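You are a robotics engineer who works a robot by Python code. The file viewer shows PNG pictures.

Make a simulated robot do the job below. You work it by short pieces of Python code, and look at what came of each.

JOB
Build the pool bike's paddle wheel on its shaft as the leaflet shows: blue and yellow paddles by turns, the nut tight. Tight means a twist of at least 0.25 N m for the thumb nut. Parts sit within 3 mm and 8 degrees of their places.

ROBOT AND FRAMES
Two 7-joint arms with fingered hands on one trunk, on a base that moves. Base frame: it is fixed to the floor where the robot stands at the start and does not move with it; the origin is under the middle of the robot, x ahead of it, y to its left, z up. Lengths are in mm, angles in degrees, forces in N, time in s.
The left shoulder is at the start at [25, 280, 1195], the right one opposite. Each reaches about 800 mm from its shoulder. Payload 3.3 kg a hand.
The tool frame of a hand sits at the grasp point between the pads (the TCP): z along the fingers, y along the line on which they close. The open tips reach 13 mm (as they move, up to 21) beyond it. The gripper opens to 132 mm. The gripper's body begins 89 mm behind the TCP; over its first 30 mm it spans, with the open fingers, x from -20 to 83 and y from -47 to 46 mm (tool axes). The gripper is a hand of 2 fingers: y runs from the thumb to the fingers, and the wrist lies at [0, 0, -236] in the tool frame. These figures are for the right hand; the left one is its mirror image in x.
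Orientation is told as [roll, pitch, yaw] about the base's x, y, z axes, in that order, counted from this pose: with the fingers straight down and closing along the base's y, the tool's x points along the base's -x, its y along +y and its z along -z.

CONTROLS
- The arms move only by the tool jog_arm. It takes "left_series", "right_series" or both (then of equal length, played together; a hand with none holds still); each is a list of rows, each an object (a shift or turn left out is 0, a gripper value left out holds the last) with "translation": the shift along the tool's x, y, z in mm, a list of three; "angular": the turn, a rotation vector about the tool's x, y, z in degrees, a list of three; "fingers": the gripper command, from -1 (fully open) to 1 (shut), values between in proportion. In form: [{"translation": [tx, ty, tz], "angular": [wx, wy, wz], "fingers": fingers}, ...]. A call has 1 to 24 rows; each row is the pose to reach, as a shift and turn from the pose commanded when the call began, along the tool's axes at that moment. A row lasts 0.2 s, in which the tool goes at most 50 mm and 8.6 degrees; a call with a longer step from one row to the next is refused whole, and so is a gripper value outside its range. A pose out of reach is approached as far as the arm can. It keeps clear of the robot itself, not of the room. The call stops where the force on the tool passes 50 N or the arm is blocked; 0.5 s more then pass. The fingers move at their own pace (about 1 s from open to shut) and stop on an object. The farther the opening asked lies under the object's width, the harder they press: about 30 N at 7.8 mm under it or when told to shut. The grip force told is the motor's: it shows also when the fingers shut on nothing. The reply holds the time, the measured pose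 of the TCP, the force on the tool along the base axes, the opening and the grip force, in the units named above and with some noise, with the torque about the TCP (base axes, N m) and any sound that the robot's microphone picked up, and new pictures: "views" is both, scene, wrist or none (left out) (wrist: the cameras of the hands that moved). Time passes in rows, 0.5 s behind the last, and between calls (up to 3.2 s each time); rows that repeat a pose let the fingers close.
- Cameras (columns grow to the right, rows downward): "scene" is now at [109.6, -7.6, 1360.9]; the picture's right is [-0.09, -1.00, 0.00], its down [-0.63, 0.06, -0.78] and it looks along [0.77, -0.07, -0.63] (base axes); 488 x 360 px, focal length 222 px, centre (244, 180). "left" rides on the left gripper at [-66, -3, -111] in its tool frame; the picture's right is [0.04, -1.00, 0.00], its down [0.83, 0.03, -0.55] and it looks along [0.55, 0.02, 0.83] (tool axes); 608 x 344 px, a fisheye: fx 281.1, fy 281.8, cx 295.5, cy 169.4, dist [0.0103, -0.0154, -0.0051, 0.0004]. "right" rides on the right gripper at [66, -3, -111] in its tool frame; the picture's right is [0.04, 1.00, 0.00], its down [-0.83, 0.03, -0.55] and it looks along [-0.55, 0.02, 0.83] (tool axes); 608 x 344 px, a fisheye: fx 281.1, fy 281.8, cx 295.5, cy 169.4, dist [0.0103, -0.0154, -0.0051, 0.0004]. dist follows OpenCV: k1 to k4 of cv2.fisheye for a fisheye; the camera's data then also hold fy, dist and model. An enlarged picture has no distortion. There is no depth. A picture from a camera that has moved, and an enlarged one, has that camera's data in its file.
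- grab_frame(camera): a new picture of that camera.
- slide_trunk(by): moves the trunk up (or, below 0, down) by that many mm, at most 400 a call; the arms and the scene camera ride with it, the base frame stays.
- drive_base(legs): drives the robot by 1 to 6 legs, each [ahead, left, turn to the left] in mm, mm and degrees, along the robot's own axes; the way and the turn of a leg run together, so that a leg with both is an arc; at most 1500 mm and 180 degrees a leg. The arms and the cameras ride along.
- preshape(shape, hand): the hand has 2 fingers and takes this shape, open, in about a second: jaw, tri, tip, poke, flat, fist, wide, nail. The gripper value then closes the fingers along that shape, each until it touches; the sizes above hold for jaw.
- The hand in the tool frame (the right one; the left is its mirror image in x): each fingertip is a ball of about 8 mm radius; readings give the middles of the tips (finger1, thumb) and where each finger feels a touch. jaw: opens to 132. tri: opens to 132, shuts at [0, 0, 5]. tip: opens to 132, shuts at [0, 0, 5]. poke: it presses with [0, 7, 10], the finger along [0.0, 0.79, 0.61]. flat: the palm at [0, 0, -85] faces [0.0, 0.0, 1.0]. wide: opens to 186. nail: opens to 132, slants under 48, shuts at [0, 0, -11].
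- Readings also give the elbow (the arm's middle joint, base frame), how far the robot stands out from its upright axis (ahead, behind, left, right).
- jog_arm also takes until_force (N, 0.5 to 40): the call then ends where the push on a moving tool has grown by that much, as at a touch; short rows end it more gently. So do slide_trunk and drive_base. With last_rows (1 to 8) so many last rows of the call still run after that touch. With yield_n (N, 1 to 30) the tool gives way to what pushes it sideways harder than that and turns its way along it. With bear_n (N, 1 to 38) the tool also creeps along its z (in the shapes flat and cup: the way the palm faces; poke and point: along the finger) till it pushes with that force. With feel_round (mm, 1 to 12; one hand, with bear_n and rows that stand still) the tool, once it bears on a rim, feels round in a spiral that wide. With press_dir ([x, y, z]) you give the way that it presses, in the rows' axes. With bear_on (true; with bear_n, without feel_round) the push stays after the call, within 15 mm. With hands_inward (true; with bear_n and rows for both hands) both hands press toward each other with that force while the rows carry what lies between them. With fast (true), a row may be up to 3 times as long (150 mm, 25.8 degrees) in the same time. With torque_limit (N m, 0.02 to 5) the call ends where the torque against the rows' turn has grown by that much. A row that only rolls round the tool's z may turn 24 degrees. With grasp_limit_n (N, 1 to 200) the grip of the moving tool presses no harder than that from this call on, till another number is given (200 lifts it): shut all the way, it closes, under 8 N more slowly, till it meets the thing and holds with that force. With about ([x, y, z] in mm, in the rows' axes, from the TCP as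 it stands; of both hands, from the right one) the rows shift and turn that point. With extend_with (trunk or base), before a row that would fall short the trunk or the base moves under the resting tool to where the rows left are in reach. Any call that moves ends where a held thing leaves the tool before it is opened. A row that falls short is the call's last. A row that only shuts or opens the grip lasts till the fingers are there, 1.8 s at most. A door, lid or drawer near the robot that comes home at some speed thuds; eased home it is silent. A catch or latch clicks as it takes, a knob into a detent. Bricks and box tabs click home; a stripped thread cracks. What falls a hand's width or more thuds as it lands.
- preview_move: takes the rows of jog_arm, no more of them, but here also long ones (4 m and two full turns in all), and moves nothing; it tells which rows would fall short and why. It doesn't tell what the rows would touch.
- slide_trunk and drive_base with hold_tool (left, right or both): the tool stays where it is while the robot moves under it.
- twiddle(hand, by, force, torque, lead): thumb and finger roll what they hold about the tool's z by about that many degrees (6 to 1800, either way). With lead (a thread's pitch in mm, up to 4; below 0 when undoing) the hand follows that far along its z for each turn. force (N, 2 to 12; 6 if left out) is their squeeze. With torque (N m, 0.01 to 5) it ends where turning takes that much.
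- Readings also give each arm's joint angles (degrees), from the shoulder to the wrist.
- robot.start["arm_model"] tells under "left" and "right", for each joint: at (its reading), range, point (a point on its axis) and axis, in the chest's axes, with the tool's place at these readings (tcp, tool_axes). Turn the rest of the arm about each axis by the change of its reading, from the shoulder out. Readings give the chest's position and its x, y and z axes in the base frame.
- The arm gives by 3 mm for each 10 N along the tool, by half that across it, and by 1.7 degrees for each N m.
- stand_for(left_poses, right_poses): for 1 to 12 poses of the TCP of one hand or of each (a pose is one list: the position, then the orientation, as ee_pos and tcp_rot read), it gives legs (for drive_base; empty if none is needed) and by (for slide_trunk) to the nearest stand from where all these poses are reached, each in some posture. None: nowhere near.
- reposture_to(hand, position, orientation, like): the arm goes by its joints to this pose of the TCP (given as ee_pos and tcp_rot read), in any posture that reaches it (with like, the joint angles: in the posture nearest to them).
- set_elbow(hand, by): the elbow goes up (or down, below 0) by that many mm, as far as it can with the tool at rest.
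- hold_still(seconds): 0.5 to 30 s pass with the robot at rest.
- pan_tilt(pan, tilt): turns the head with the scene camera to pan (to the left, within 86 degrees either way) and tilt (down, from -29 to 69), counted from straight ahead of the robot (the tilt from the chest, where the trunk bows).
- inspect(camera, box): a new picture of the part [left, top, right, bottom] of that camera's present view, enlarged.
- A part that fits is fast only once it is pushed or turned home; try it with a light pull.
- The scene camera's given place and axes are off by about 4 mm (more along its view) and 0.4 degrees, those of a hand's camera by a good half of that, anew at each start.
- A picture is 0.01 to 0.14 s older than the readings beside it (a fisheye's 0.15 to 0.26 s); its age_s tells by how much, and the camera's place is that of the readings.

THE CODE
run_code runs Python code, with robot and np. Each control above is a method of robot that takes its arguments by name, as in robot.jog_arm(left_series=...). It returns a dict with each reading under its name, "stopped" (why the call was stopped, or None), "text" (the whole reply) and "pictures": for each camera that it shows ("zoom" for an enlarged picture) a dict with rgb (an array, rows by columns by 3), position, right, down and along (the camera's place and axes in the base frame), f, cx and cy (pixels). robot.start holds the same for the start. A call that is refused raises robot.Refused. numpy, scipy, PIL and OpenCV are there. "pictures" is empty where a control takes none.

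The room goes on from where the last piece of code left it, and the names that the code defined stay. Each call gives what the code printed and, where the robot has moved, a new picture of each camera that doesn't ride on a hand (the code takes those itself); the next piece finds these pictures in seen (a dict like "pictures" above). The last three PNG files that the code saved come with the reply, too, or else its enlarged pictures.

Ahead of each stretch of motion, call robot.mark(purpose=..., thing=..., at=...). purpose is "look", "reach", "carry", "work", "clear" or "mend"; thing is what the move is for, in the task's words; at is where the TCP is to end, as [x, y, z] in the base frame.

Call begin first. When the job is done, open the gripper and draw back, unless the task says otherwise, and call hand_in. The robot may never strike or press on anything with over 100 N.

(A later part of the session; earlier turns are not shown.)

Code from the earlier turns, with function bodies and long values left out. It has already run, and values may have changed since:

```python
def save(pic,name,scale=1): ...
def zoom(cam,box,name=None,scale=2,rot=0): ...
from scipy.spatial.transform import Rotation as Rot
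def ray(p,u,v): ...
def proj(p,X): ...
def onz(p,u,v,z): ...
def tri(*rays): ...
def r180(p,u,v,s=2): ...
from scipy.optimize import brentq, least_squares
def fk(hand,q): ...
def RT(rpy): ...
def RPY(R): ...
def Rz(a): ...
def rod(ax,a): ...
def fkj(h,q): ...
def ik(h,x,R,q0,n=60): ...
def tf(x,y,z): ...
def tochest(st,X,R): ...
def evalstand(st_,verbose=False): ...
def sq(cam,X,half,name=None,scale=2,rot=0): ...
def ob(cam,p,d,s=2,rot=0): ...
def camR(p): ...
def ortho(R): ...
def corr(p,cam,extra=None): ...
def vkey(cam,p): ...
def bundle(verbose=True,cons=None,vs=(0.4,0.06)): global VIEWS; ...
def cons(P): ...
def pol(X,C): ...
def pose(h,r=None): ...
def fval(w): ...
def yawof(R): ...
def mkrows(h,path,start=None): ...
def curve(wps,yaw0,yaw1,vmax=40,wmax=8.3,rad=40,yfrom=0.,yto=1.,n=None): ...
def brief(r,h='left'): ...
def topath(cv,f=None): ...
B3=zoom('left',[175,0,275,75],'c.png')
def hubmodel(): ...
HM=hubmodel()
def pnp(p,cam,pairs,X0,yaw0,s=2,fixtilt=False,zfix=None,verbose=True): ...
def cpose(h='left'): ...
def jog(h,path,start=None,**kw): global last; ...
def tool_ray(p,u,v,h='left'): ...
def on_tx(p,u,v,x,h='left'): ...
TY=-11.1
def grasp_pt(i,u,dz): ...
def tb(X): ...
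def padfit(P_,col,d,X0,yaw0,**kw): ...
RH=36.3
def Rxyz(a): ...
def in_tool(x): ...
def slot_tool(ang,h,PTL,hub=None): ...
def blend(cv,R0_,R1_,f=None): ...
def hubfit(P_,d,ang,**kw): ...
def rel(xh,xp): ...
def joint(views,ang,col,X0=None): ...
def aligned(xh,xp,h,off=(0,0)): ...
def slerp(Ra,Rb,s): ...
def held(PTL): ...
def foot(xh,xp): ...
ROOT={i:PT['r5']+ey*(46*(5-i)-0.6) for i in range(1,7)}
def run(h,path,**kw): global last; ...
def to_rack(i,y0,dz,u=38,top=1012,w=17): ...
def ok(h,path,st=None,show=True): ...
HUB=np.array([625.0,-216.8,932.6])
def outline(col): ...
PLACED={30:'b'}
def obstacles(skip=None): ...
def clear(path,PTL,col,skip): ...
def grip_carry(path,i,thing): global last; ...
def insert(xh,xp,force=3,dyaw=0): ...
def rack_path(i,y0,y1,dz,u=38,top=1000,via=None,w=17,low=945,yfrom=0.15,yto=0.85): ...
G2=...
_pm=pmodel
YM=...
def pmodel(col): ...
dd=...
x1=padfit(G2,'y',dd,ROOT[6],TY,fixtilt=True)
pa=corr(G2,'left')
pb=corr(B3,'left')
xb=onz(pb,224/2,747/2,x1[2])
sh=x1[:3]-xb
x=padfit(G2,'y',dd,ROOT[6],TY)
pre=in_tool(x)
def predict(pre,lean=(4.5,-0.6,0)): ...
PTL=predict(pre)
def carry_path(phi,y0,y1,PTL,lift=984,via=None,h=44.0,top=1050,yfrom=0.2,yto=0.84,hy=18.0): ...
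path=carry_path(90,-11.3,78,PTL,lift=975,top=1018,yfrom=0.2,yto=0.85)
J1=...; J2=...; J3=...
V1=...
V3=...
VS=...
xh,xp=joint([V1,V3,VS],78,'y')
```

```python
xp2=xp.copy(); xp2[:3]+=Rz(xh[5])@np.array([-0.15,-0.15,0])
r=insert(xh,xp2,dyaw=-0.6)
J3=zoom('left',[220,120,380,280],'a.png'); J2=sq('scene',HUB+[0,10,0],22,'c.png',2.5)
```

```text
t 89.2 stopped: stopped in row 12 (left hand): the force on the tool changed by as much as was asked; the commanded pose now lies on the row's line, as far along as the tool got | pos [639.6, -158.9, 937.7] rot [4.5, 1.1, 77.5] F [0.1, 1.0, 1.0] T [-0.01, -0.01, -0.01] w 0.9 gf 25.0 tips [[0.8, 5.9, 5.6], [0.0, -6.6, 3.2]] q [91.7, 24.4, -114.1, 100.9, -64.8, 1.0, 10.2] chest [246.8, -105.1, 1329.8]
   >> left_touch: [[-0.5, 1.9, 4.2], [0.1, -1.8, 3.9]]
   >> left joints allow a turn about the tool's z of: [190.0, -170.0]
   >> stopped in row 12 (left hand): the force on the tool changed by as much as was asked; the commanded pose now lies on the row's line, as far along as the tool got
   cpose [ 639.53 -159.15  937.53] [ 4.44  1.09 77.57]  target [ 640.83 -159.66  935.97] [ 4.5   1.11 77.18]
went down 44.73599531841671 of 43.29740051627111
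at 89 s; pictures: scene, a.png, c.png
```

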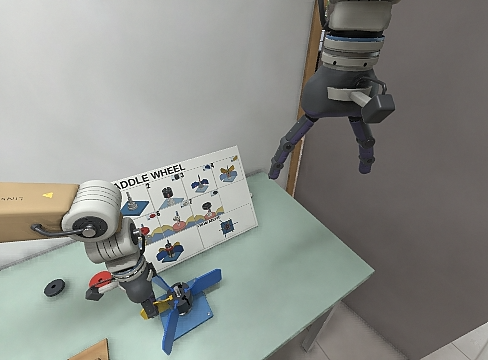

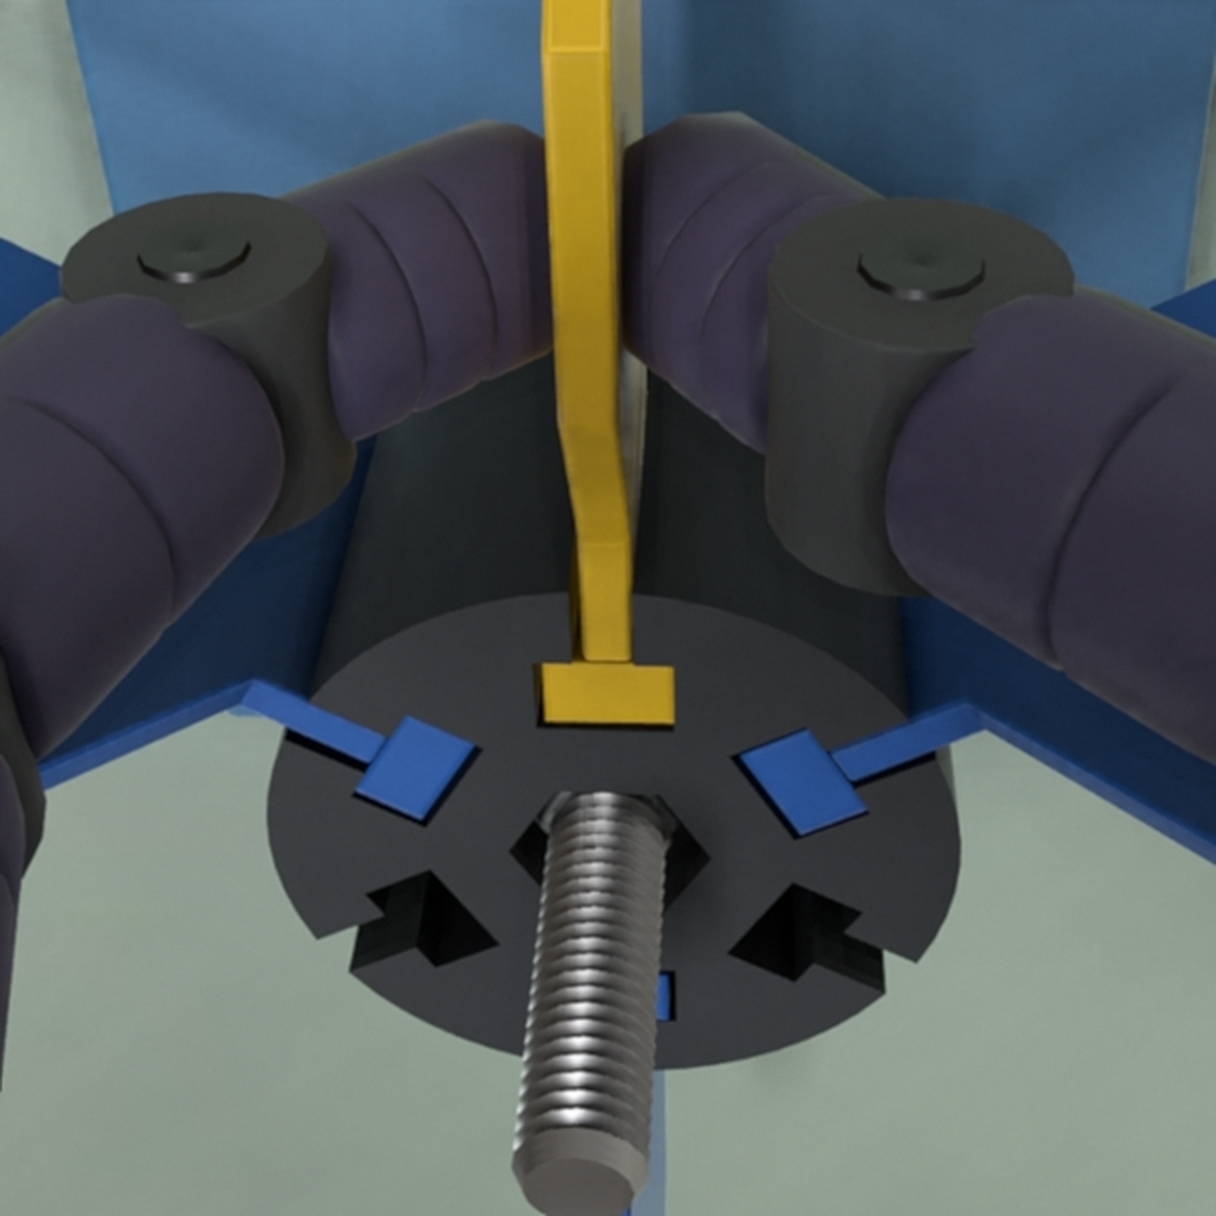

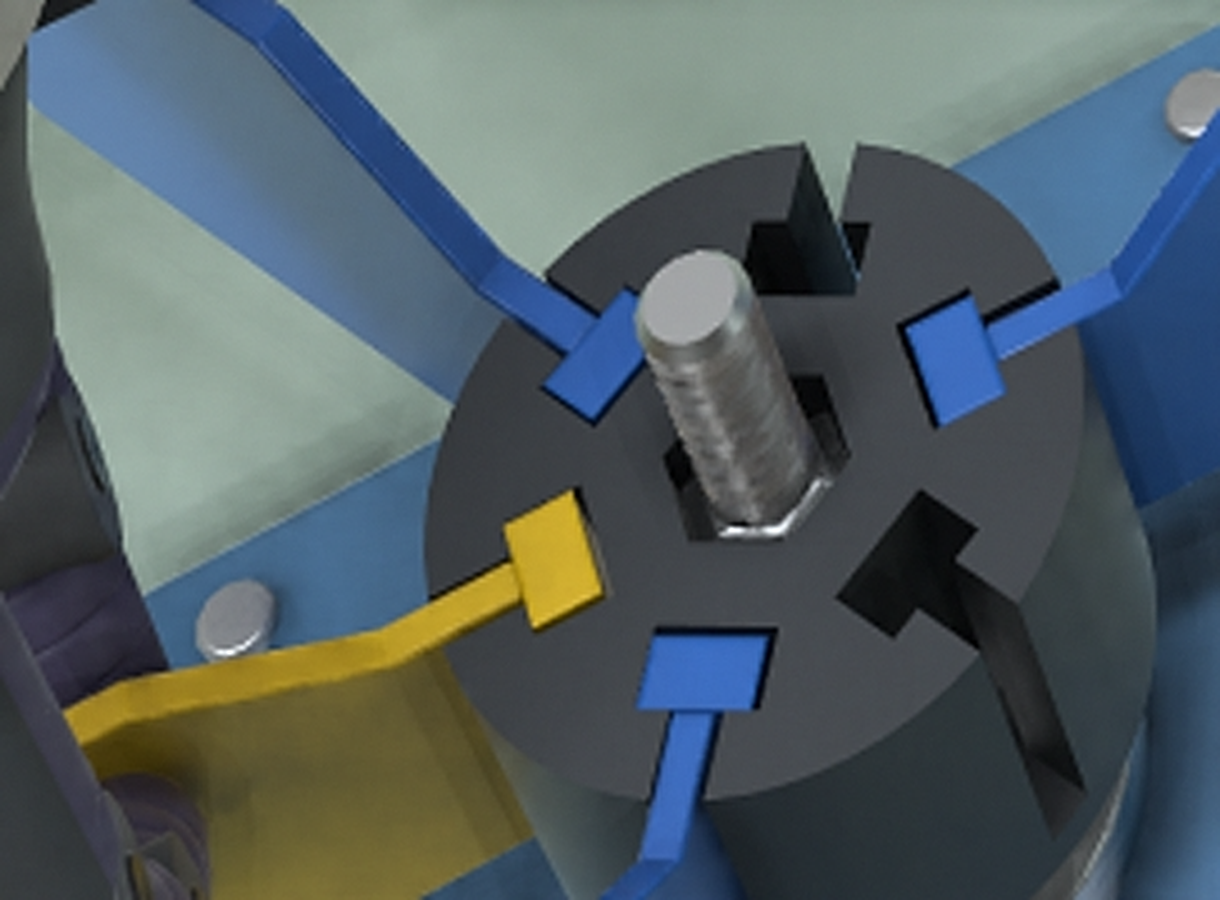

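```python
PLACED[90]='y'; JT=J3
path,G=rack_path(4,77.5,180+TY,7,u=38,top=992,low=948,yfrom=0.18,yto=0.85)
for p,R,f in path: print(p,RPY(R).round(1))
if ok('left',path):
    robot.mark(purpose='reach',thing='yellow paddle',at=[float(v) for v in G])
    r=run('left',path)
    G2=zoom('left',[190,35,410,255],'b.png')
```

```text
[ 639.53 -159.15  937.53] [ 4.4  1.1 77.6]
[ 639.53 -159.15  948.25] [ 4.4  1.1 77.5]
[ 639.53 -159.15  962.35] [ 4.4  1.1 77.5]
[ 639.54 -158.92  979.37] [ 4.4  1.1 77.5]
[ 640.22 -145.19  989.4 ] [ 4.4  1.1 85. ]
[ 641.27 -124.    985.66] [ 4.1  1.  93.1]
[ 642.39 -101.28  981.57] [  3.7   0.9 101.1]
[643.56 -77.45 977.27] [  3.2   0.8 109.1]
[644.77 -52.96 972.85] [  2.8   0.7 117.1]
[645.99 -28.24 968.4 ] [  2.4   0.6 125.2]
[647.2   -3.75 963.98] [  1.9   0.5 133.2]
[648.38  20.08 959.69] [  1.5   0.4 141.2]
[649.5   42.8  955.59] [  1.1   0.3 149.2]
[650.54  63.97 951.77] [  0.6   0.2 157.3]
[651.4   81.35 944.19] [  0.2   0.  165.3]
[651.58  84.91 927.9 ] [  0.    0.  168.9]
[651.58  84.91 913.8 ] [  0.    0.  168.9]
[651.58  84.91 903.08] [  0.    0.  168.9]
[651.58  84.91 903.08] [  0.    0.  168.9]
every row is in reach
t 93.8 stopped: None | pos [652.3, 84.7, 901.5] rot [-0.1, -0.3, 168.7] F [0.8, -0.1, -0.9] T [-0.04, -0.02, -0.02] w 18.3 gf 0.1 tips [[1.2, 17.3, 4.7], [0.4, -17.0, 5.2]] q [81.9, 72.6, -117.6, 127.4, -62.1, -22.7, 75.5] chest [247.3, -103.6, 1332.3]
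   >> left joints allow a turn about the tool's z of: [250.0, -90.0]
   cpose [651.05  85.28 903.29] [ -0.18  -0.44 168.83]  target [651.58  84.91 903.08] [  0.    0.  168.9]
at 94 s; pictures: scene, b.png
```

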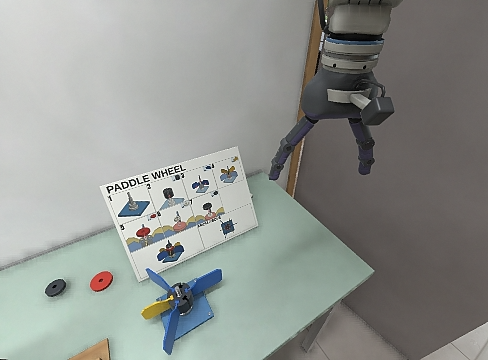

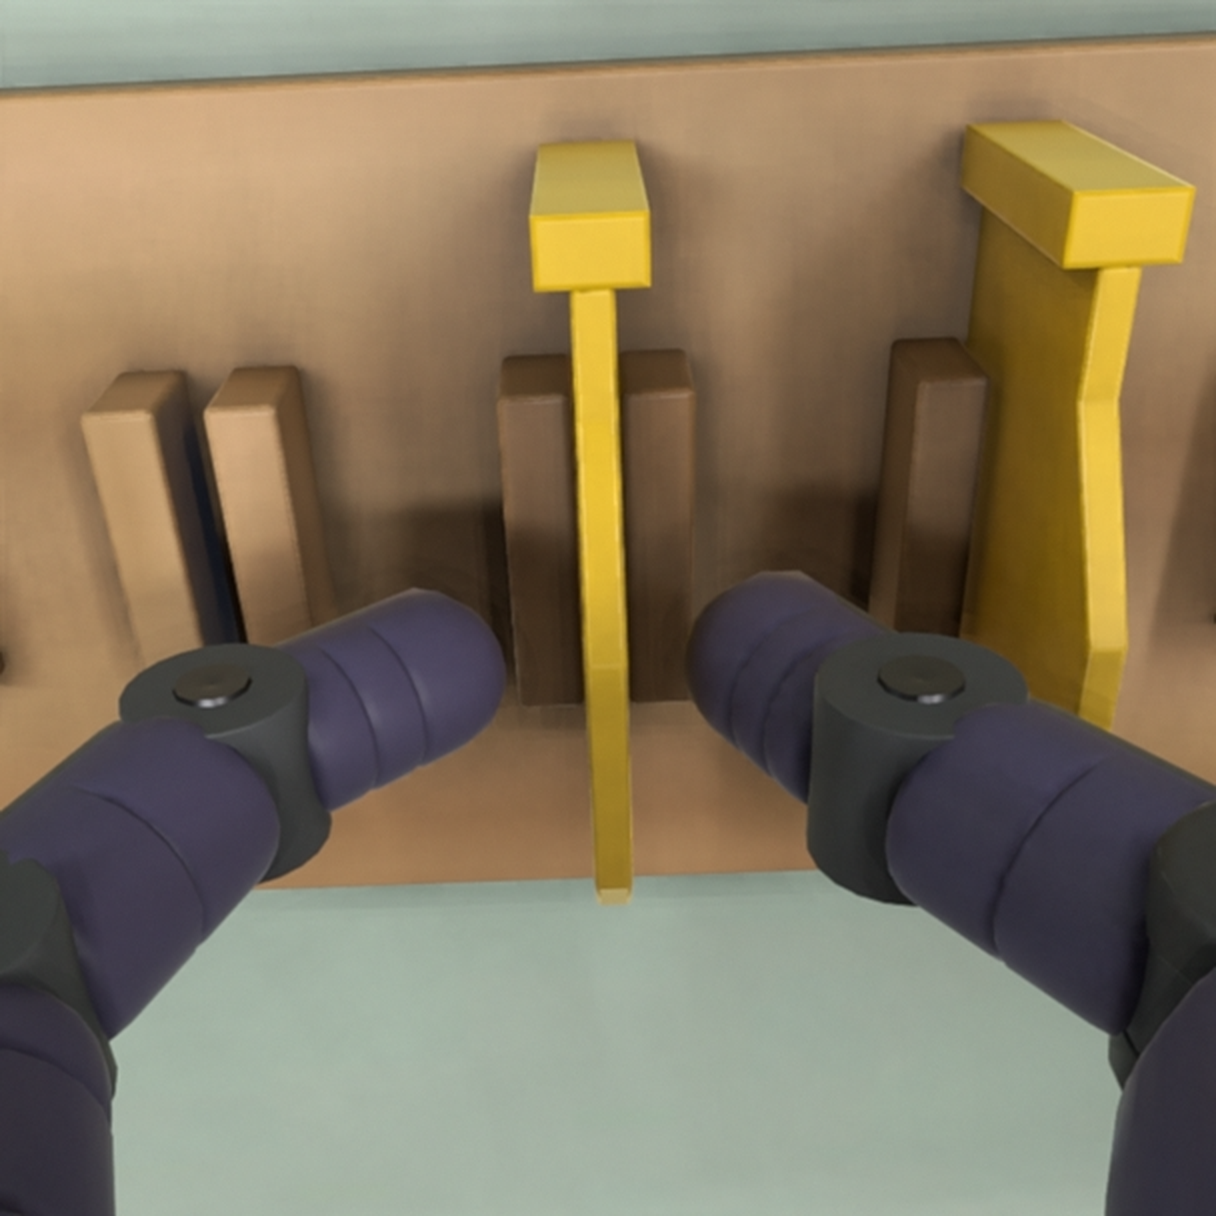

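```python
dd=dict(til=(529,215),tir=(650,211),tor=(650,288),tol=(534,293),bl=(539,145),br=(635,141),sl=(586,668),sr=(627,667),el=(595,890),er=(632,889),nl=(575,427),nr=(618,426))
x=padfit(G2,'y',dd,ROOT[4],TY); pre=in_tool(x); print(pre[0])
PTL=predict(pre,lean=(5.0,-0.8,0)); print(PTL[0])
path=carry_path(-30,168.8,138,PTL,lift=965,via=[680,-100,1025],top=1030,yfrom=0.25,yto=0.8,hy=17.5)
for p,R,f in path: print(p,RPY(R).round(1))
if clear(path,PTL,'y',4)>8 and ok('left',path):
    r=grip_carry(path,4,'yellow paddle')
    J1=zoom('left',[190,0,410,250],'a.png'); J3=zoom('left',[245,0,355,110],'b.png')
```

```text
pnp [612.86  93.45 892.99   0.12  -0.   -11.17] rms 0.5
[-38.96  -0.58  10.6 ]
[-39.04   0.69  10.04]
[651.05  85.28 918.54] [ -0.2  -0.4 168.8]
[651.05  85.28 938.8 ] [ -0.2  -0.4 168.8]
[651.77  80.65 962.34] [ -0.2  -0.4 168.8]
[655.61  56.09 974.45] [ -0.2  -0.4 168.8]
[660.17  26.92 983.9 ] [  0.3  -0.4 165.2]
[665.04  -4.27 994.  ] [  0.9  -0.3 161.7]
[ 670.13  -36.81 1004.54] [  1.4  -0.2 158.1]
[ 674.57  -70.39 1014.41] [  1.9  -0.1 154.6]
[ 676.76 -104.86 1021.58] [  2.5  -0.  151. ]
[ 676.57 -139.17 1025.76] [  3.    0.1 147.5]
[ 674.43 -172.2  1027.34] [  3.5   0.1 143.9]
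[ 672.05 -203.1  1028.34] [  4.1   0.2 140.4]
[ 669.88 -231.13 1029.25] [  4.6   0.3 137.5]
[ 668.22 -252.7  1022.09] [  4.9   0.4 137.5]
[ 668.11 -254.17 1002.03] [  4.9   0.4 137.5]
[ 668.11 -254.17  986.79] [  4.9   0.4 137.5]
[ 668.11 -254.17  986.79] [  4.9   0.4 137.5]
{'rack3': 43.1, 'slot30': 16.0, 'slot-90': 15.4, 'slot150': 30.4, 'slot90': 26.6, 'shaft': 9.7}
every row is in reach
t 95.2 stopped: None | pos [653.2, 85.6, 901.5] rot [0.0, -0.2, 168.8] F [-0.7, 0.6, 0.1] T [-0.02, 0.03, 0.01] w 1.6 gf 25.2 tips [[-0.2, 7.7, 3.8], [0.2, -5.5, 4.1]] q [81.8, 72.6, -117.6, 127.3, -61.9, -22.7, 75.3] chest [247.2, -103.6, 1332.3]
   >> left_mean force: [0.07, -0.2, 0.01]
   >> left_touch: [[0.6, 4.3, 3.9], [-0.2, -0.2, 4.7]]
   >> left joints allow a turn about the tool's z of: [250.0, -90.0]
t 99.7 stopped: None | pos [668.1, -251.7, 988.4] rot [5.1, 0.5, 137.7] F [-0.5, 0.2, -0.3] T [0.01, 0.01, 0.01] w 0.7 gf 25.0 tips [[-0.2, 7.7, 3.8], [0.1, -4.4, 3.4]] q [98.4, 12.3, -114.0, 82.0, -64.1, 12.5, 65.6] chest [247.4, -104.8, 1328.3]
   >> left_mean force: [0.07, -0.17, -0.09]
   >> left_touch: [[0.5, 4.1, 3.5], [0.2, 0.3, 3.4]]
   >> left joints allow a turn about the tool's z of: [250.0, -110.0]
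   cpose [ 668.17 -252.75  987.64] [  5.14   0.38 137.68]  target [ 668.11 -254.17  986.79] [  4.93   0.36 137.53]
at 100 s; pictures: scene, a.png, b.png
```

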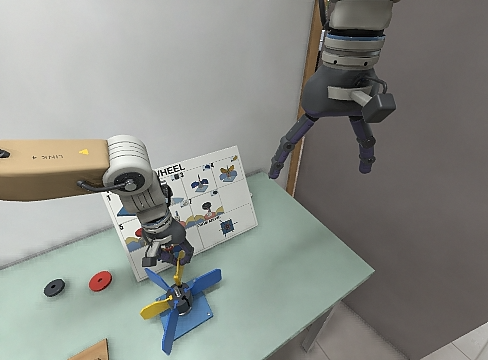

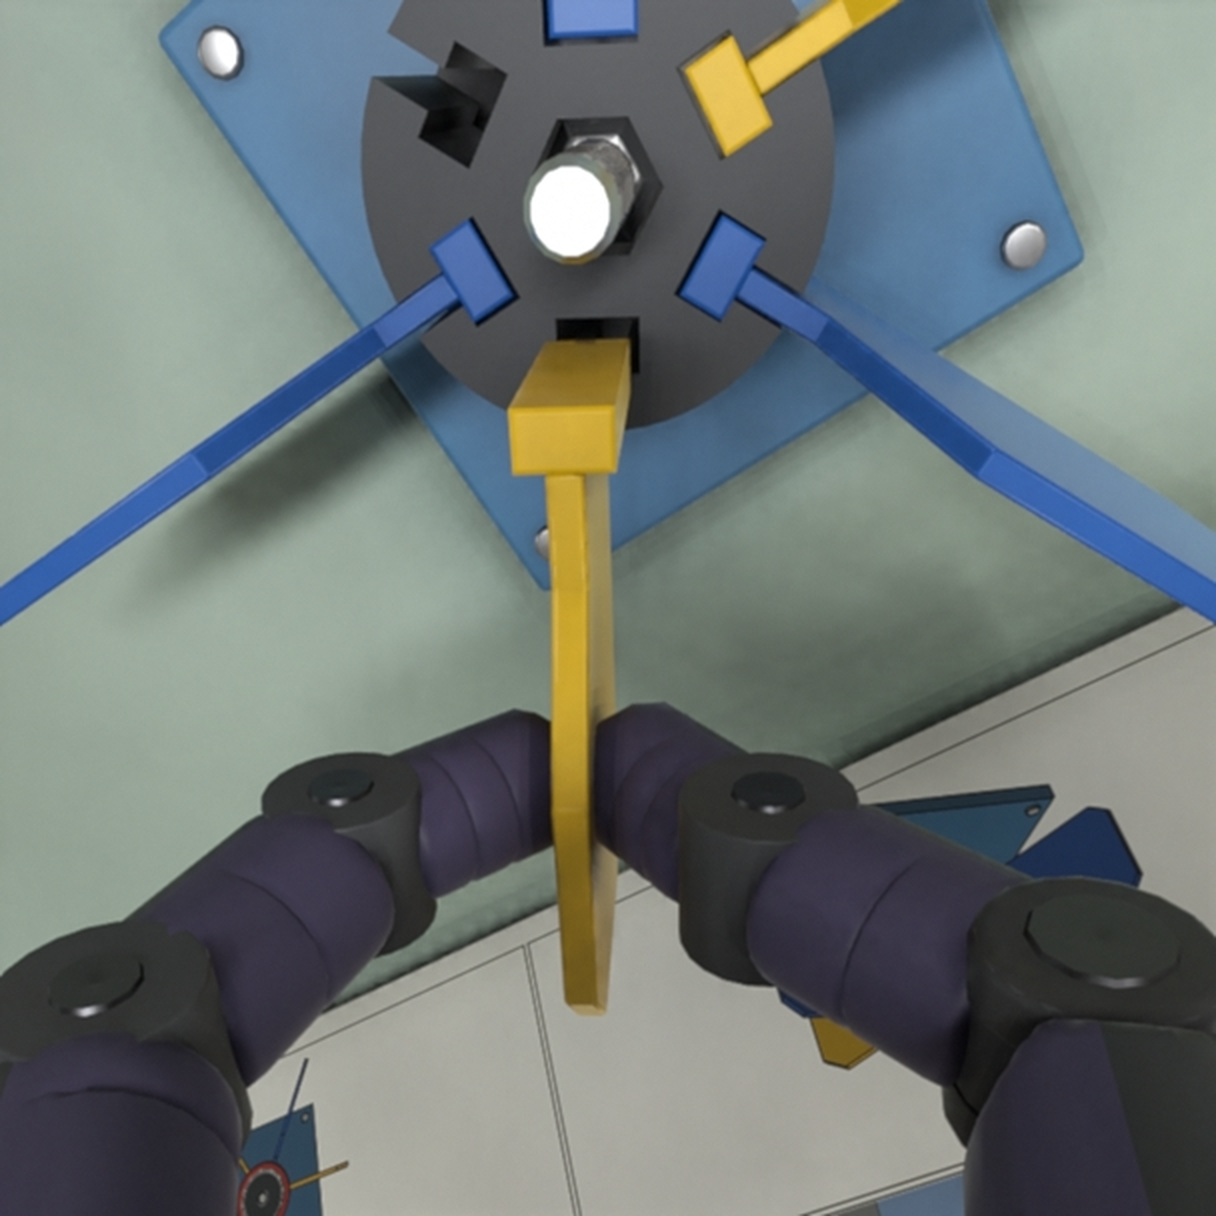

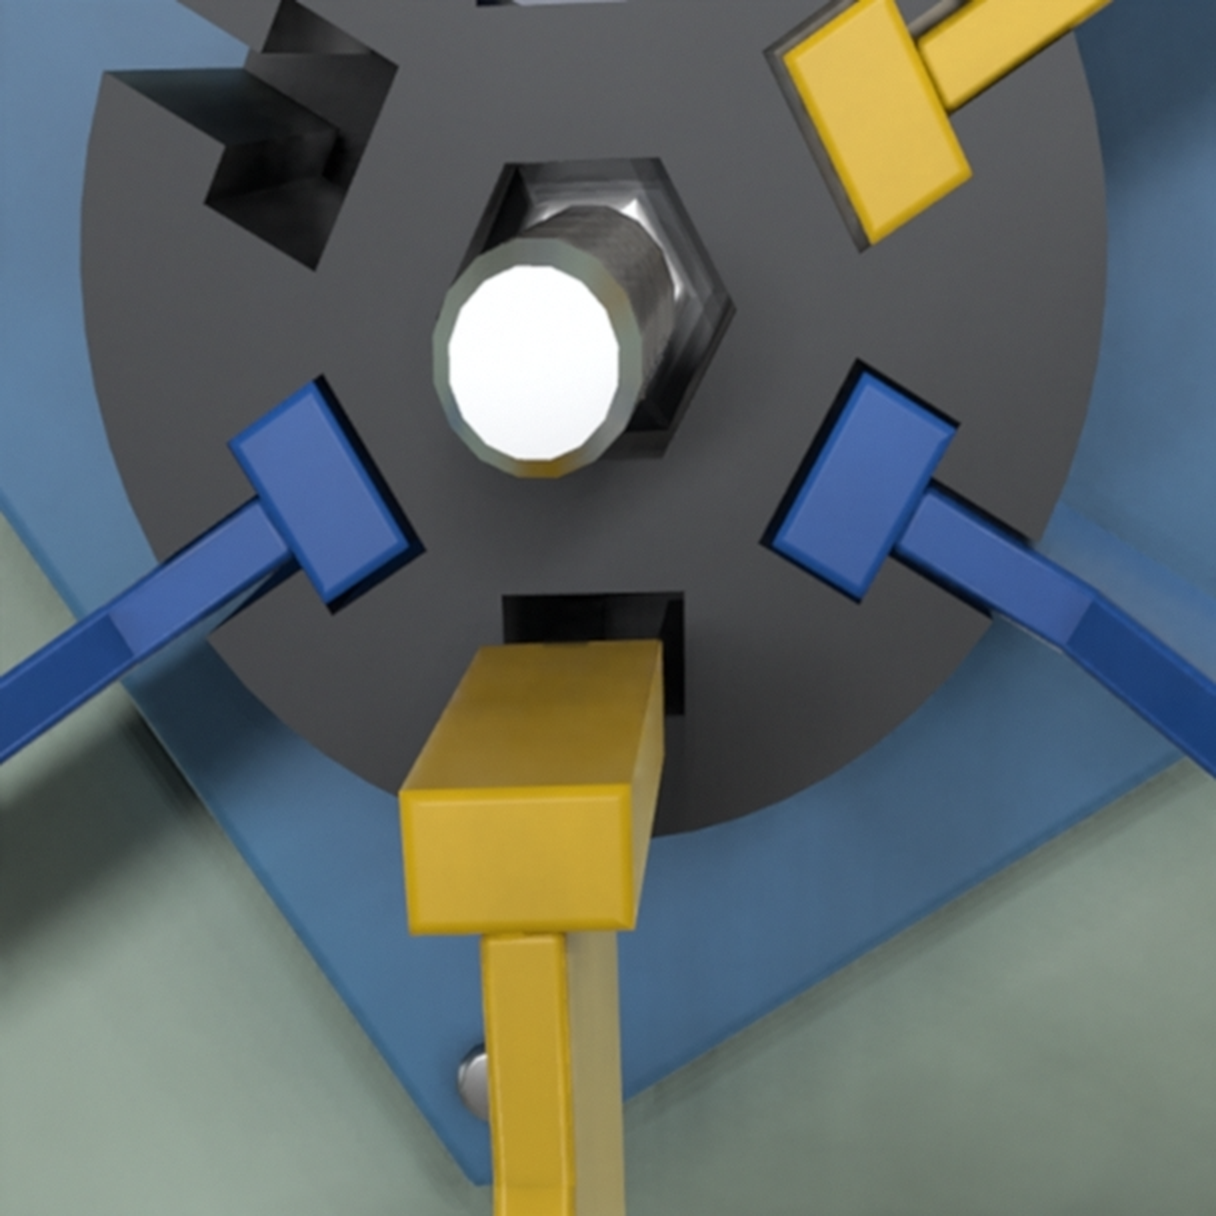

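```python
V1=(J1,'left',2,{(3,'ia'):(638,39),(3,'ib'):(543,42),(4,'rb'):(371,78),(4,'ra'):(388,33)},dict(til=(508,409),tir=(615,406),tor=(616,472),tol=(512,475),bl=(547,342),br=(630,339),sl=(553,808),sr=(589,808),el=(565,1003),er=(598,1003)))
V3=(J3,'left',2,{(0,'ia'):(501,595),(0,'ib'):(685,591),(0,'ob'):(685,715),(1,'ia'):(759,543),(1,'ib'):(860,357),(1,'ob'):(961,423),(1,'oa'):(861,605),(2,'ia'):(862,253),(2,'ib'):(763,53),(4,'ia'):(399,67),(4,'ib'):(315,271),(4,'ob'):(204,203),(4,'rb'):(104,72),(5,'ia'):(322,374),(5,'ib'):(427,551),(5,'ob'):(332,614)},dict(til=(400,792),tir=(632,784),tor=(635,929),tol=(410,935),bl=(480,647),br=(661,640)))
xh,xp=joint([V1,V3],-42.5,'y'); print(in_tool(xp)[0])
J2=sq('scene',HUB+[12,-10,12],22,'c.png',2.5)
```

```text
hub [ 624.86 -217.42  932.24    0.      0.    -42.75] rms 0.51 max 1.9 sd [0.04 0.05 0.03 0.18 0.07 0.06 0.09]
root top [-0.77  0.49 49.92] root foot [-0.02 -0.19 13.64] rot [-1.08 -1.16  0.62]
[-38.55   2.21   5.44]
at 100 s; pictures: c.png
```

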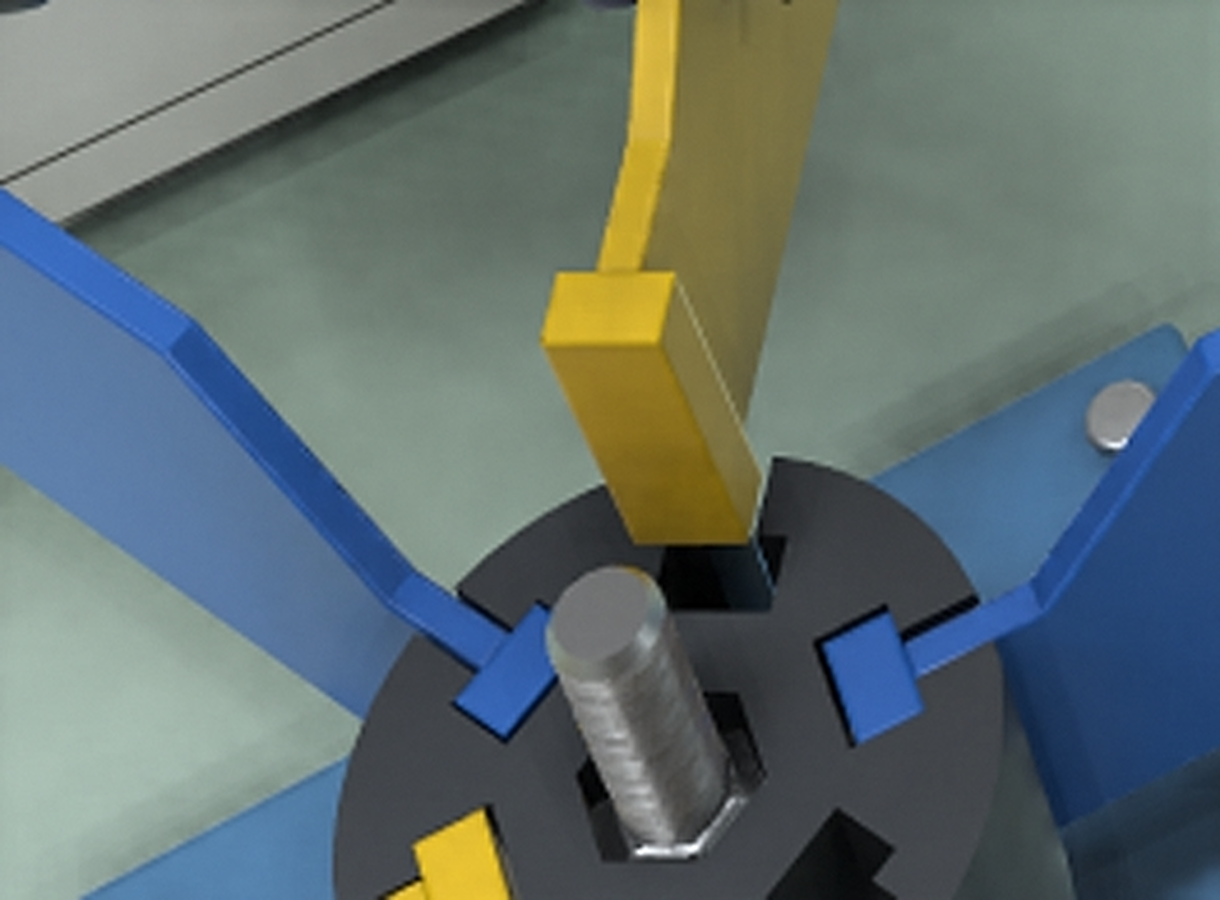

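```python
VS=(J2,'scene',2.5,{(0,'ia'):(771,611),(0,'oa'):(786,536),(0,'ra'):(773,457),(1,'ib'):(507,743),(1,'ob'):(452,704),(2,'ia'):(492,803),(4,'ib'):(838,809),(4,'ob'):(895,848),(5,'ib'):(813,641),(5,'ob'):(888,605),(5,'ia'):(853,748),(5,'rb'):(977,594)},
 dict(til=(661,344),tir=(542,344),tor=(557,271),tol=(676,271),bl=(748,544),br=(635,544),obl=(762,474)))
xh,xp=joint([V1,V3,VS],-42.5,'y'); print(in_tool(xp)[0])
# only the two foot corners, from both cameras
def corner(views,key,xh):
    rays=[]
    for v in views:
        pc=corr(v[0],v[1])
        s=least_squares(lambda H:np.r_[np.concatenate([proj(pc,H+Rz(xh[5])@HM[k])-np.array(uv)/v[2] for k,uv in v[3].items()]),(H-HUB)/4],HUB,loss='soft_l1')
        o,d=ray(pc,*(np.array(v[4][key])/v[2])); rays.append((Rz(xh[5]).T@(o-s.x),Rz(xh[5]).T@d))
    X,e=tri(*rays); return X-[18.05,0,0],np.round(e,2)
for k in('bl','br','til','tir'): print(k,corner([V3,VS],k,xh))
```

```text
hub [ 624.87 -217.38  932.57    0.      0.    -42.76] rms 0.62 max 2.1 sd [0.04 0.04 0.03 0.14 0.07 0.06 0.08]
root top [-0.65  0.42 49.28] root foot [ 0.04 -0.29 12.99] rot [-1.13 -1.08  0.61]
[-38.46   2.21   5.76]
bl (array([-2.84, -5.45, 11.79]), array([0.12, 0.12]))
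br (array([-2.96,  4.74, 11.7 ]), array([0.07, 0.07]))
til (array([-3.56, -4.75, 48.88]), array([0.03, 0.03]))
tir (array([-3.73,  5.49, 48.92]), array([0.01, 0.01]))
at 100 s; pictures: none, as the robot has not moved
```

```python
xp2=xp.copy(); xp2[:3]+=Rz(xh[5])@np.array([0.1,0,0])+[0,0,-0.5]
r=insert(xh,xp2,dyaw=-0.5)
J3=zoom('left',[225,0,375,150],'a.png')
```

```text
t 102.7 stopped: None | pos [668.2, -251.8, 935.2] rot [5.2, 0.3, 137.1] F [-1.1, 0.2, 1.7] T [-0.01, -0.02, -0.01] w 0.7 gf 24.8 tips [[-0.2, 7.7, 3.8], [0.1, -4.4, 3.4]] q [91.8, 10.5, -116.5, 76.4, -60.0, 9.4, 62.1] chest [247.2, -104.9, 1328.3]
   >> left_touch: [[-0.3, 3.8, 4.2], [0.3, 0.1, 4.4]]
   >> left joints allow a turn about the tool's z of: [250.0, -120.0]
   cpose [ 668.15 -252.41  937.32] [  5.03   0.3  137.21]  target [ 668.07 -252.7   935.85] [  5.14   0.38 137.18]
went down 50.32363177861646 of 48.79380762502528
at 103 s; pictures: scene, a.png
```

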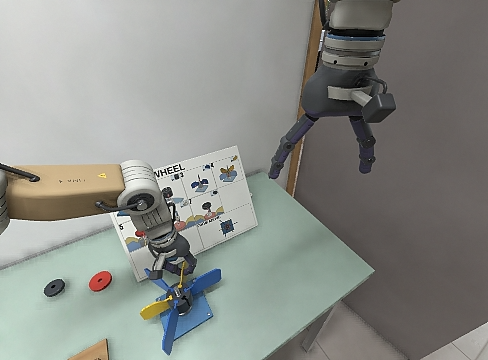

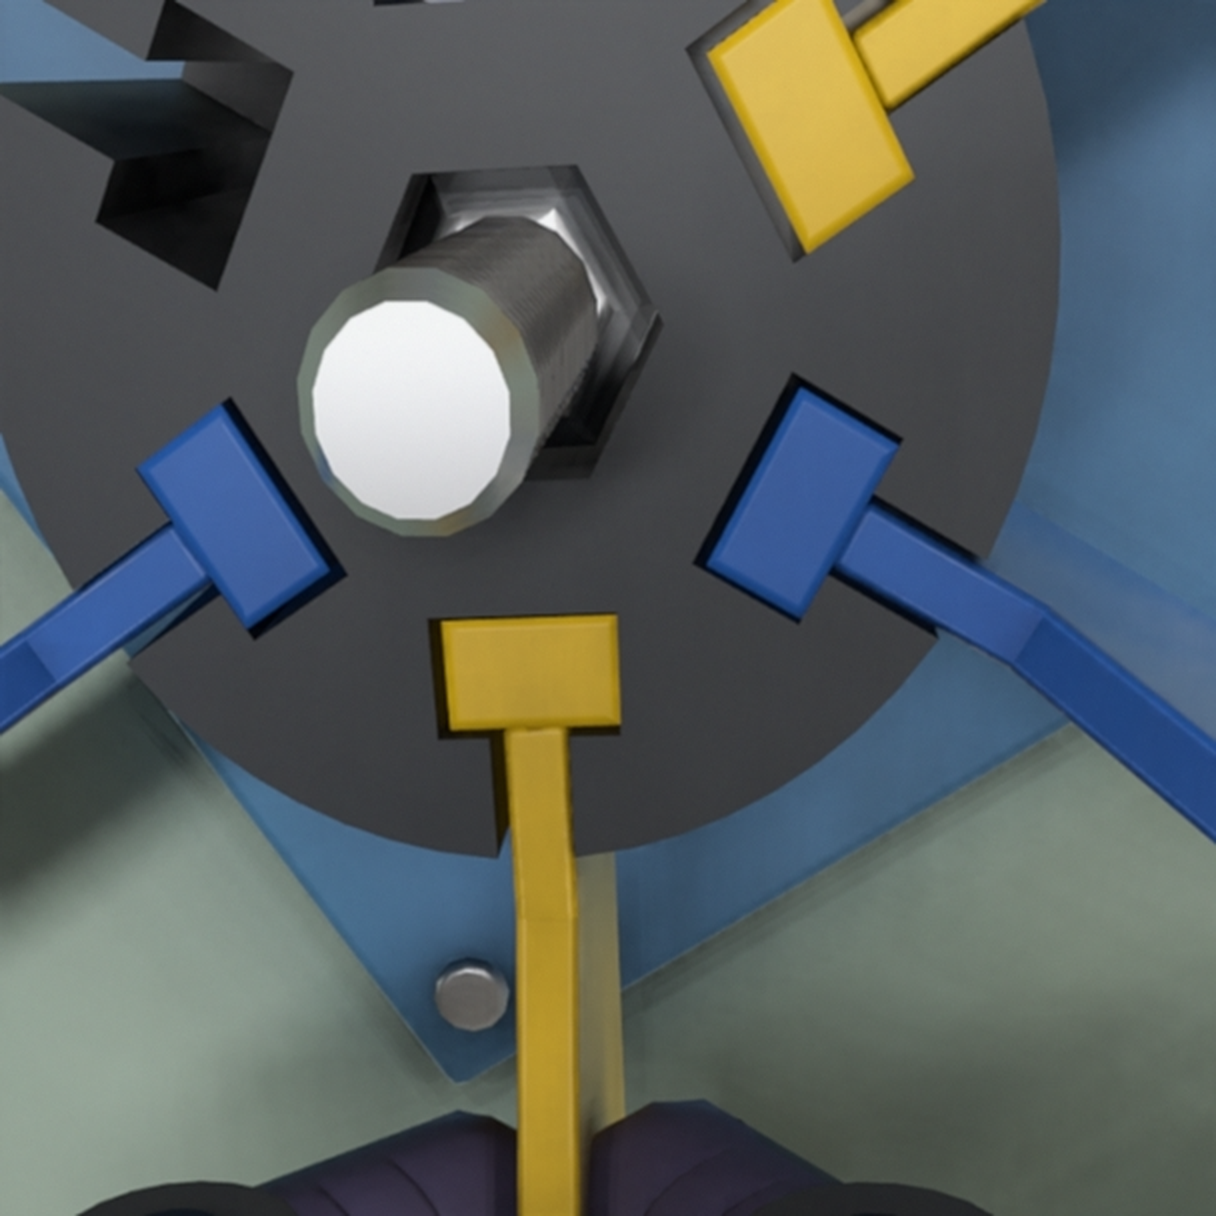

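```python
PLACED[-30]='y'
path,G=rack_path(3,137.2,180+TY,7,u=38,top=1000,via=[672,-110,992],low=942,yfrom=0.25,yto=0.8)
for p,R,f in path: print(p,RPY(R).round(1))
if ok('left',path):
    robot.mark(purpose='reach',thing='yellow paddle',at=[float(v) for v in G])
    r=run('left',path)
    G2=zoom('left',[190,35,410,255],'b.png')
```

```text
[ 668.15 -252.41  937.32] [  5.    0.3 137.2]
[ 668.15 -252.41  953.73] [  5.    0.3 137.2]
[ 668.15 -252.41  975.53] [  5.    0.3 137.2]
[ 668.38 -243.96  998.34] [  5.    0.3 137.2]
[ 669.19 -213.8   997.83] [  5.    0.3 137.2]
[ 670.09 -180.5   995.96] [  4.5   0.3 140.8]
[ 670.85 -144.91  993.56] [  4.    0.2 144.4]
[ 670.85 -107.92  989.45] [  3.5   0.2 148. ]
[669.97 -70.42 983.5 ] [  2.9   0.2 151.6]
[668.3  -33.21 976.01] [  2.4   0.1 155.2]
[666.55   3.18 968.42] [  1.9   0.1 158.8]
[664.86  38.07 961.16] [  1.4   0.1 162.4]
[663.29  70.7  954.36] [  0.8   0.  166. ]
[661.86 100.32 948.19] [  0.3   0.  168.9]
[660.67 125.02 940.  ] [  0.    0.  168.9]
[660.43 130.05 919.49] [  0.    0.  168.9]
[660.43 130.05 903.08] [  0.    0.  168.9]
[660.43 130.05 903.08] [  0.    0.  168.9]
every row is in reach
t 108.1 stopped: None | pos [664.1, 129.4, 900.2] rot [0.1, -0.1, 168.8] F [0.1, -0.3, 0.4] T [0.0, 0.01, -0.02] w 19.5 gf 0.0 tips [[-0.2, 16.9, 5.2], [-0.3, -16.9, 3.6]] q [89.3, 82.7, -126.2, 125.7, -58.3, -20.8, 62.8] chest [246.4, -101.8, 1329.7]
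   >> left joints allow a turn about the tool's z of: [230.0, -110.0]
   cpose [662.45 130.12 901.7 ] [  0.03   0.09 168.77]  target [660.43 130.05 903.08] [  0.    0.  168.9]
at 108 s; pictures: scene, b.png
```

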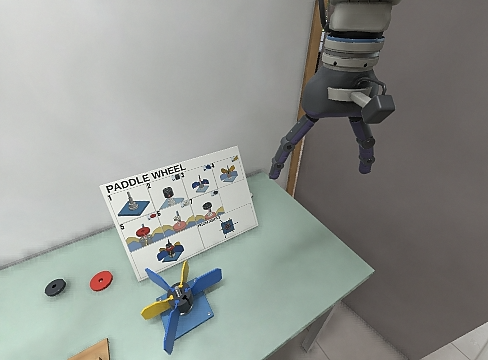

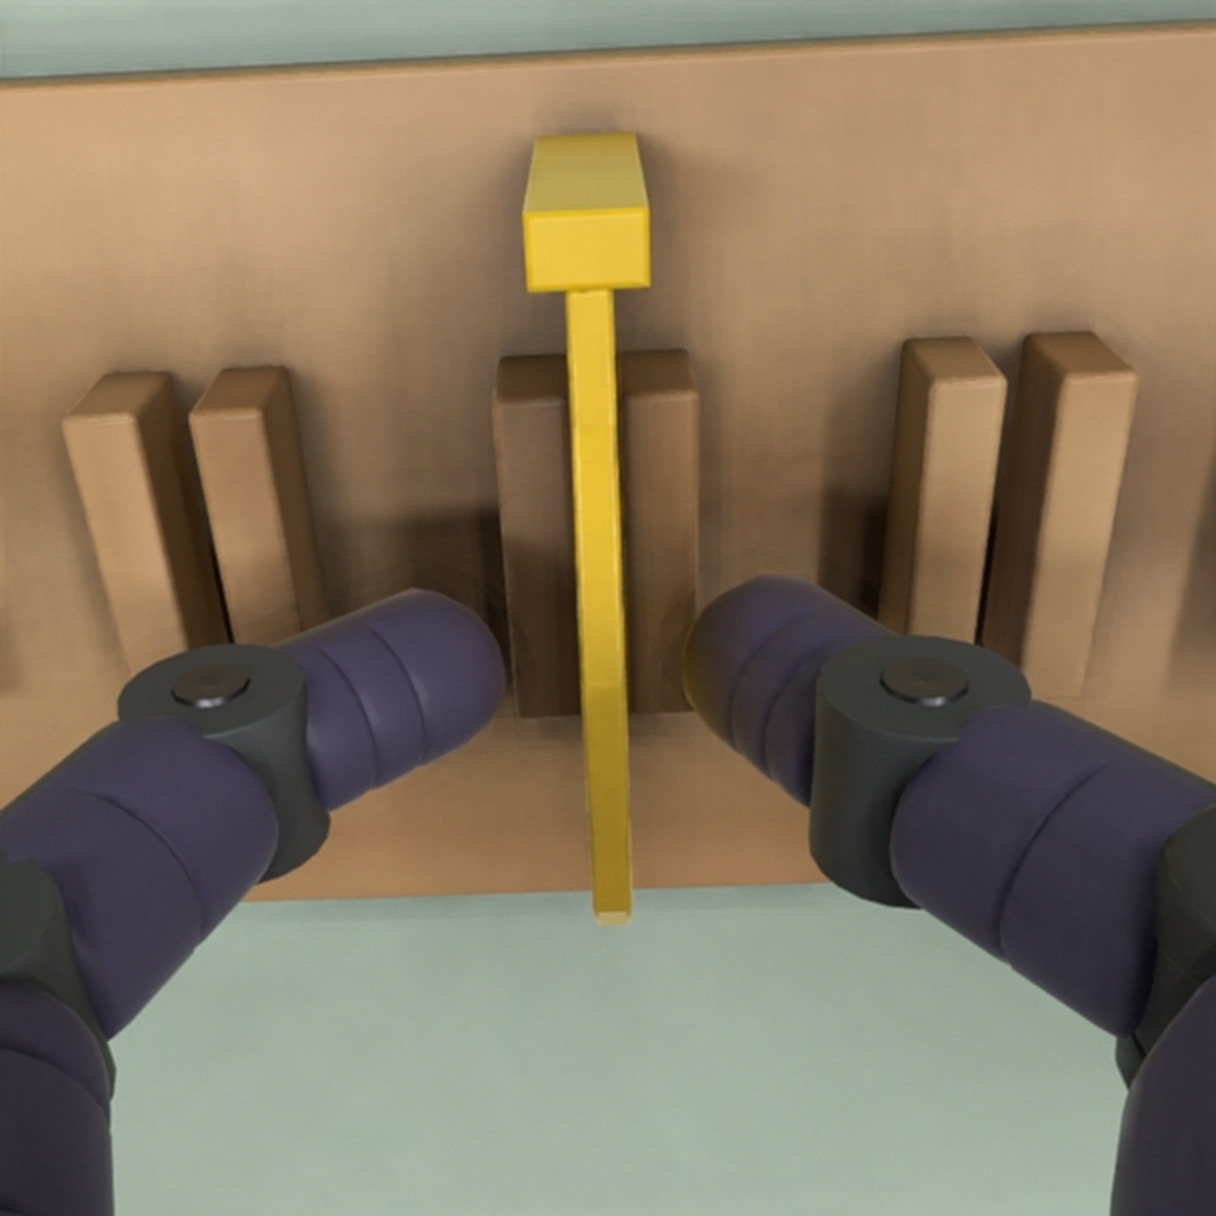

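```python
dd=dict(til=(522,211),tir=(649,207),tor=(650,287),tol=(527,293),bl=(535,137),br=(635,132),sl=(584,686),sr=(626,685),el=(593,913),er=(631,912),nl=(572,429),nr=(615,428))
x=padfit(G2,'y',dd,ROOT[3],TY); pre=in_tool(x); print(pre[0])
pre=(np.array([pre[0][0],pre[0][1],5.0]),pre[1])
PTL=predict(pre,lean=(4.6,-0.3,0)); PTL[0][1]+=0.5; print(PTL[0])
path=carry_path(-150,168.8,17.3,PTL,lift=945,via=[630,-90,1020],top=1028,yfrom=0.15,yto=0.87,hy=17.3)
for p,R,f in path[::2]: print(p,RPY(R).round(1))
print(len(path))
if clear(path,PTL,'y',3)>8 and ok('left',path):
    r=grip_carry(path,3,'yellow paddle')
    J1=zoom('left',[190,0,410,250],'a.png'); J3=zoom('left',[245,0,355,110],'b.png'); J_r=sq('right',HUB+[-10,-5,15],28,'c.png')
```

```text
pnp [622.76 138.3  896.72   0.07  -0.23 -11.09] rms 0.55
[-40.53  -0.3    4.92]
[-40.53   1.67   4.79]
[662.45 130.12 910.97] [  0.    0.1 168.8]
[662.28 128.95 935.59] [  0.    0.1 168.8]
[658.73 104.88 953.6 ] [  0.    0.1 159.9]
[653.55  69.76 965.57] [  0.2   0.1 143.7]
[647.79  30.67 978.89] [  0.8   0.1 127.5]
[641.63 -11.08 993.11] [  1.4   0.1 111.3]
[ 634.78  -54.23 1007.29] [ 2.   0.1 95.1]
[ 624.05  -97.69 1017.43] [ 2.6  0.1 78.9]
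[ 609.52 -139.42 1022.63] [ 3.2  0.1 62.7]
[ 593.68 -177.94 1024.82] [ 3.8  0.1 46.5]
[ 579.4  -212.51 1026.71] [ 4.4  0.2 30.3]
[ 569.75 -235.89 1015.33] [ 4.7  0.2 17.2]
[ 569.66 -236.1   990.61] [ 4.7  0.2 17.2]
[ 569.66 -236.1   981.34] [ 4.7  0.2 17.2]
27
{'slot30': 30.4, 'slot-90': 16.0, 'slot150': 15.3, 'slot90': 26.2, 'slot-30': 26.6, 'shaft': 10.2}
every row is in reach
t 109.4 stopped: None | pos [663.8, 129.1, 900.3] rot [0.1, -0.2, 168.8] F [0.4, -0.5, -0.5] T [0.01, 0.0, 0.03] w 2.5 gf 24.7 tips [[-0.2, 7.4, 3.8], [0.1, -6.4, 2.5]] q [89.3, 82.6, -126.2, 125.8, -58.3, -20.8, 62.9] chest [246.4, -101.8, 1329.6]
   >> left_mean force: [0.02, -0.03, 0.07]
   >> left_touch: [[-0.1, 2.7, 3.7], [0.2, -2.2, 4.4]]
   >> left joints allow a turn about the tool's z of: [230.0, -110.0]
t 116.7 stopped: None | pos [569.4, -235.0, 980.8] rot [4.6, 0.2, 17.1] F [0.6, -0.7, 0.4] T [0.03, 0.01, 0.04] w 2.5 gf 24.8 tips [[-0.2, 7.4, 3.8], [0.1, -6.4, 2.5]] q [101.7, -0.1, -117.1, 94.0, -64.5, 13.3, -32.7] chest [246.4, -105.1, 1330.0]
   >> left_mean force: [0.2, -0.02, -0.43]
   >> left_touch: [[-0.7, 3.7, 3.6], [-0.1, -1.2, 3.9]]
   >> left joints allow a turn about the tool's z of: [150.0, -210.0]
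   cpose [ 569.69 -236.84  982.79] [ 4.6   0.27 17.15]  target [ 569.66 -236.1   981.34] [ 4.7   0.16 17.17]
at 117 s; pictures: scene, a.png, b.png, c.png
```

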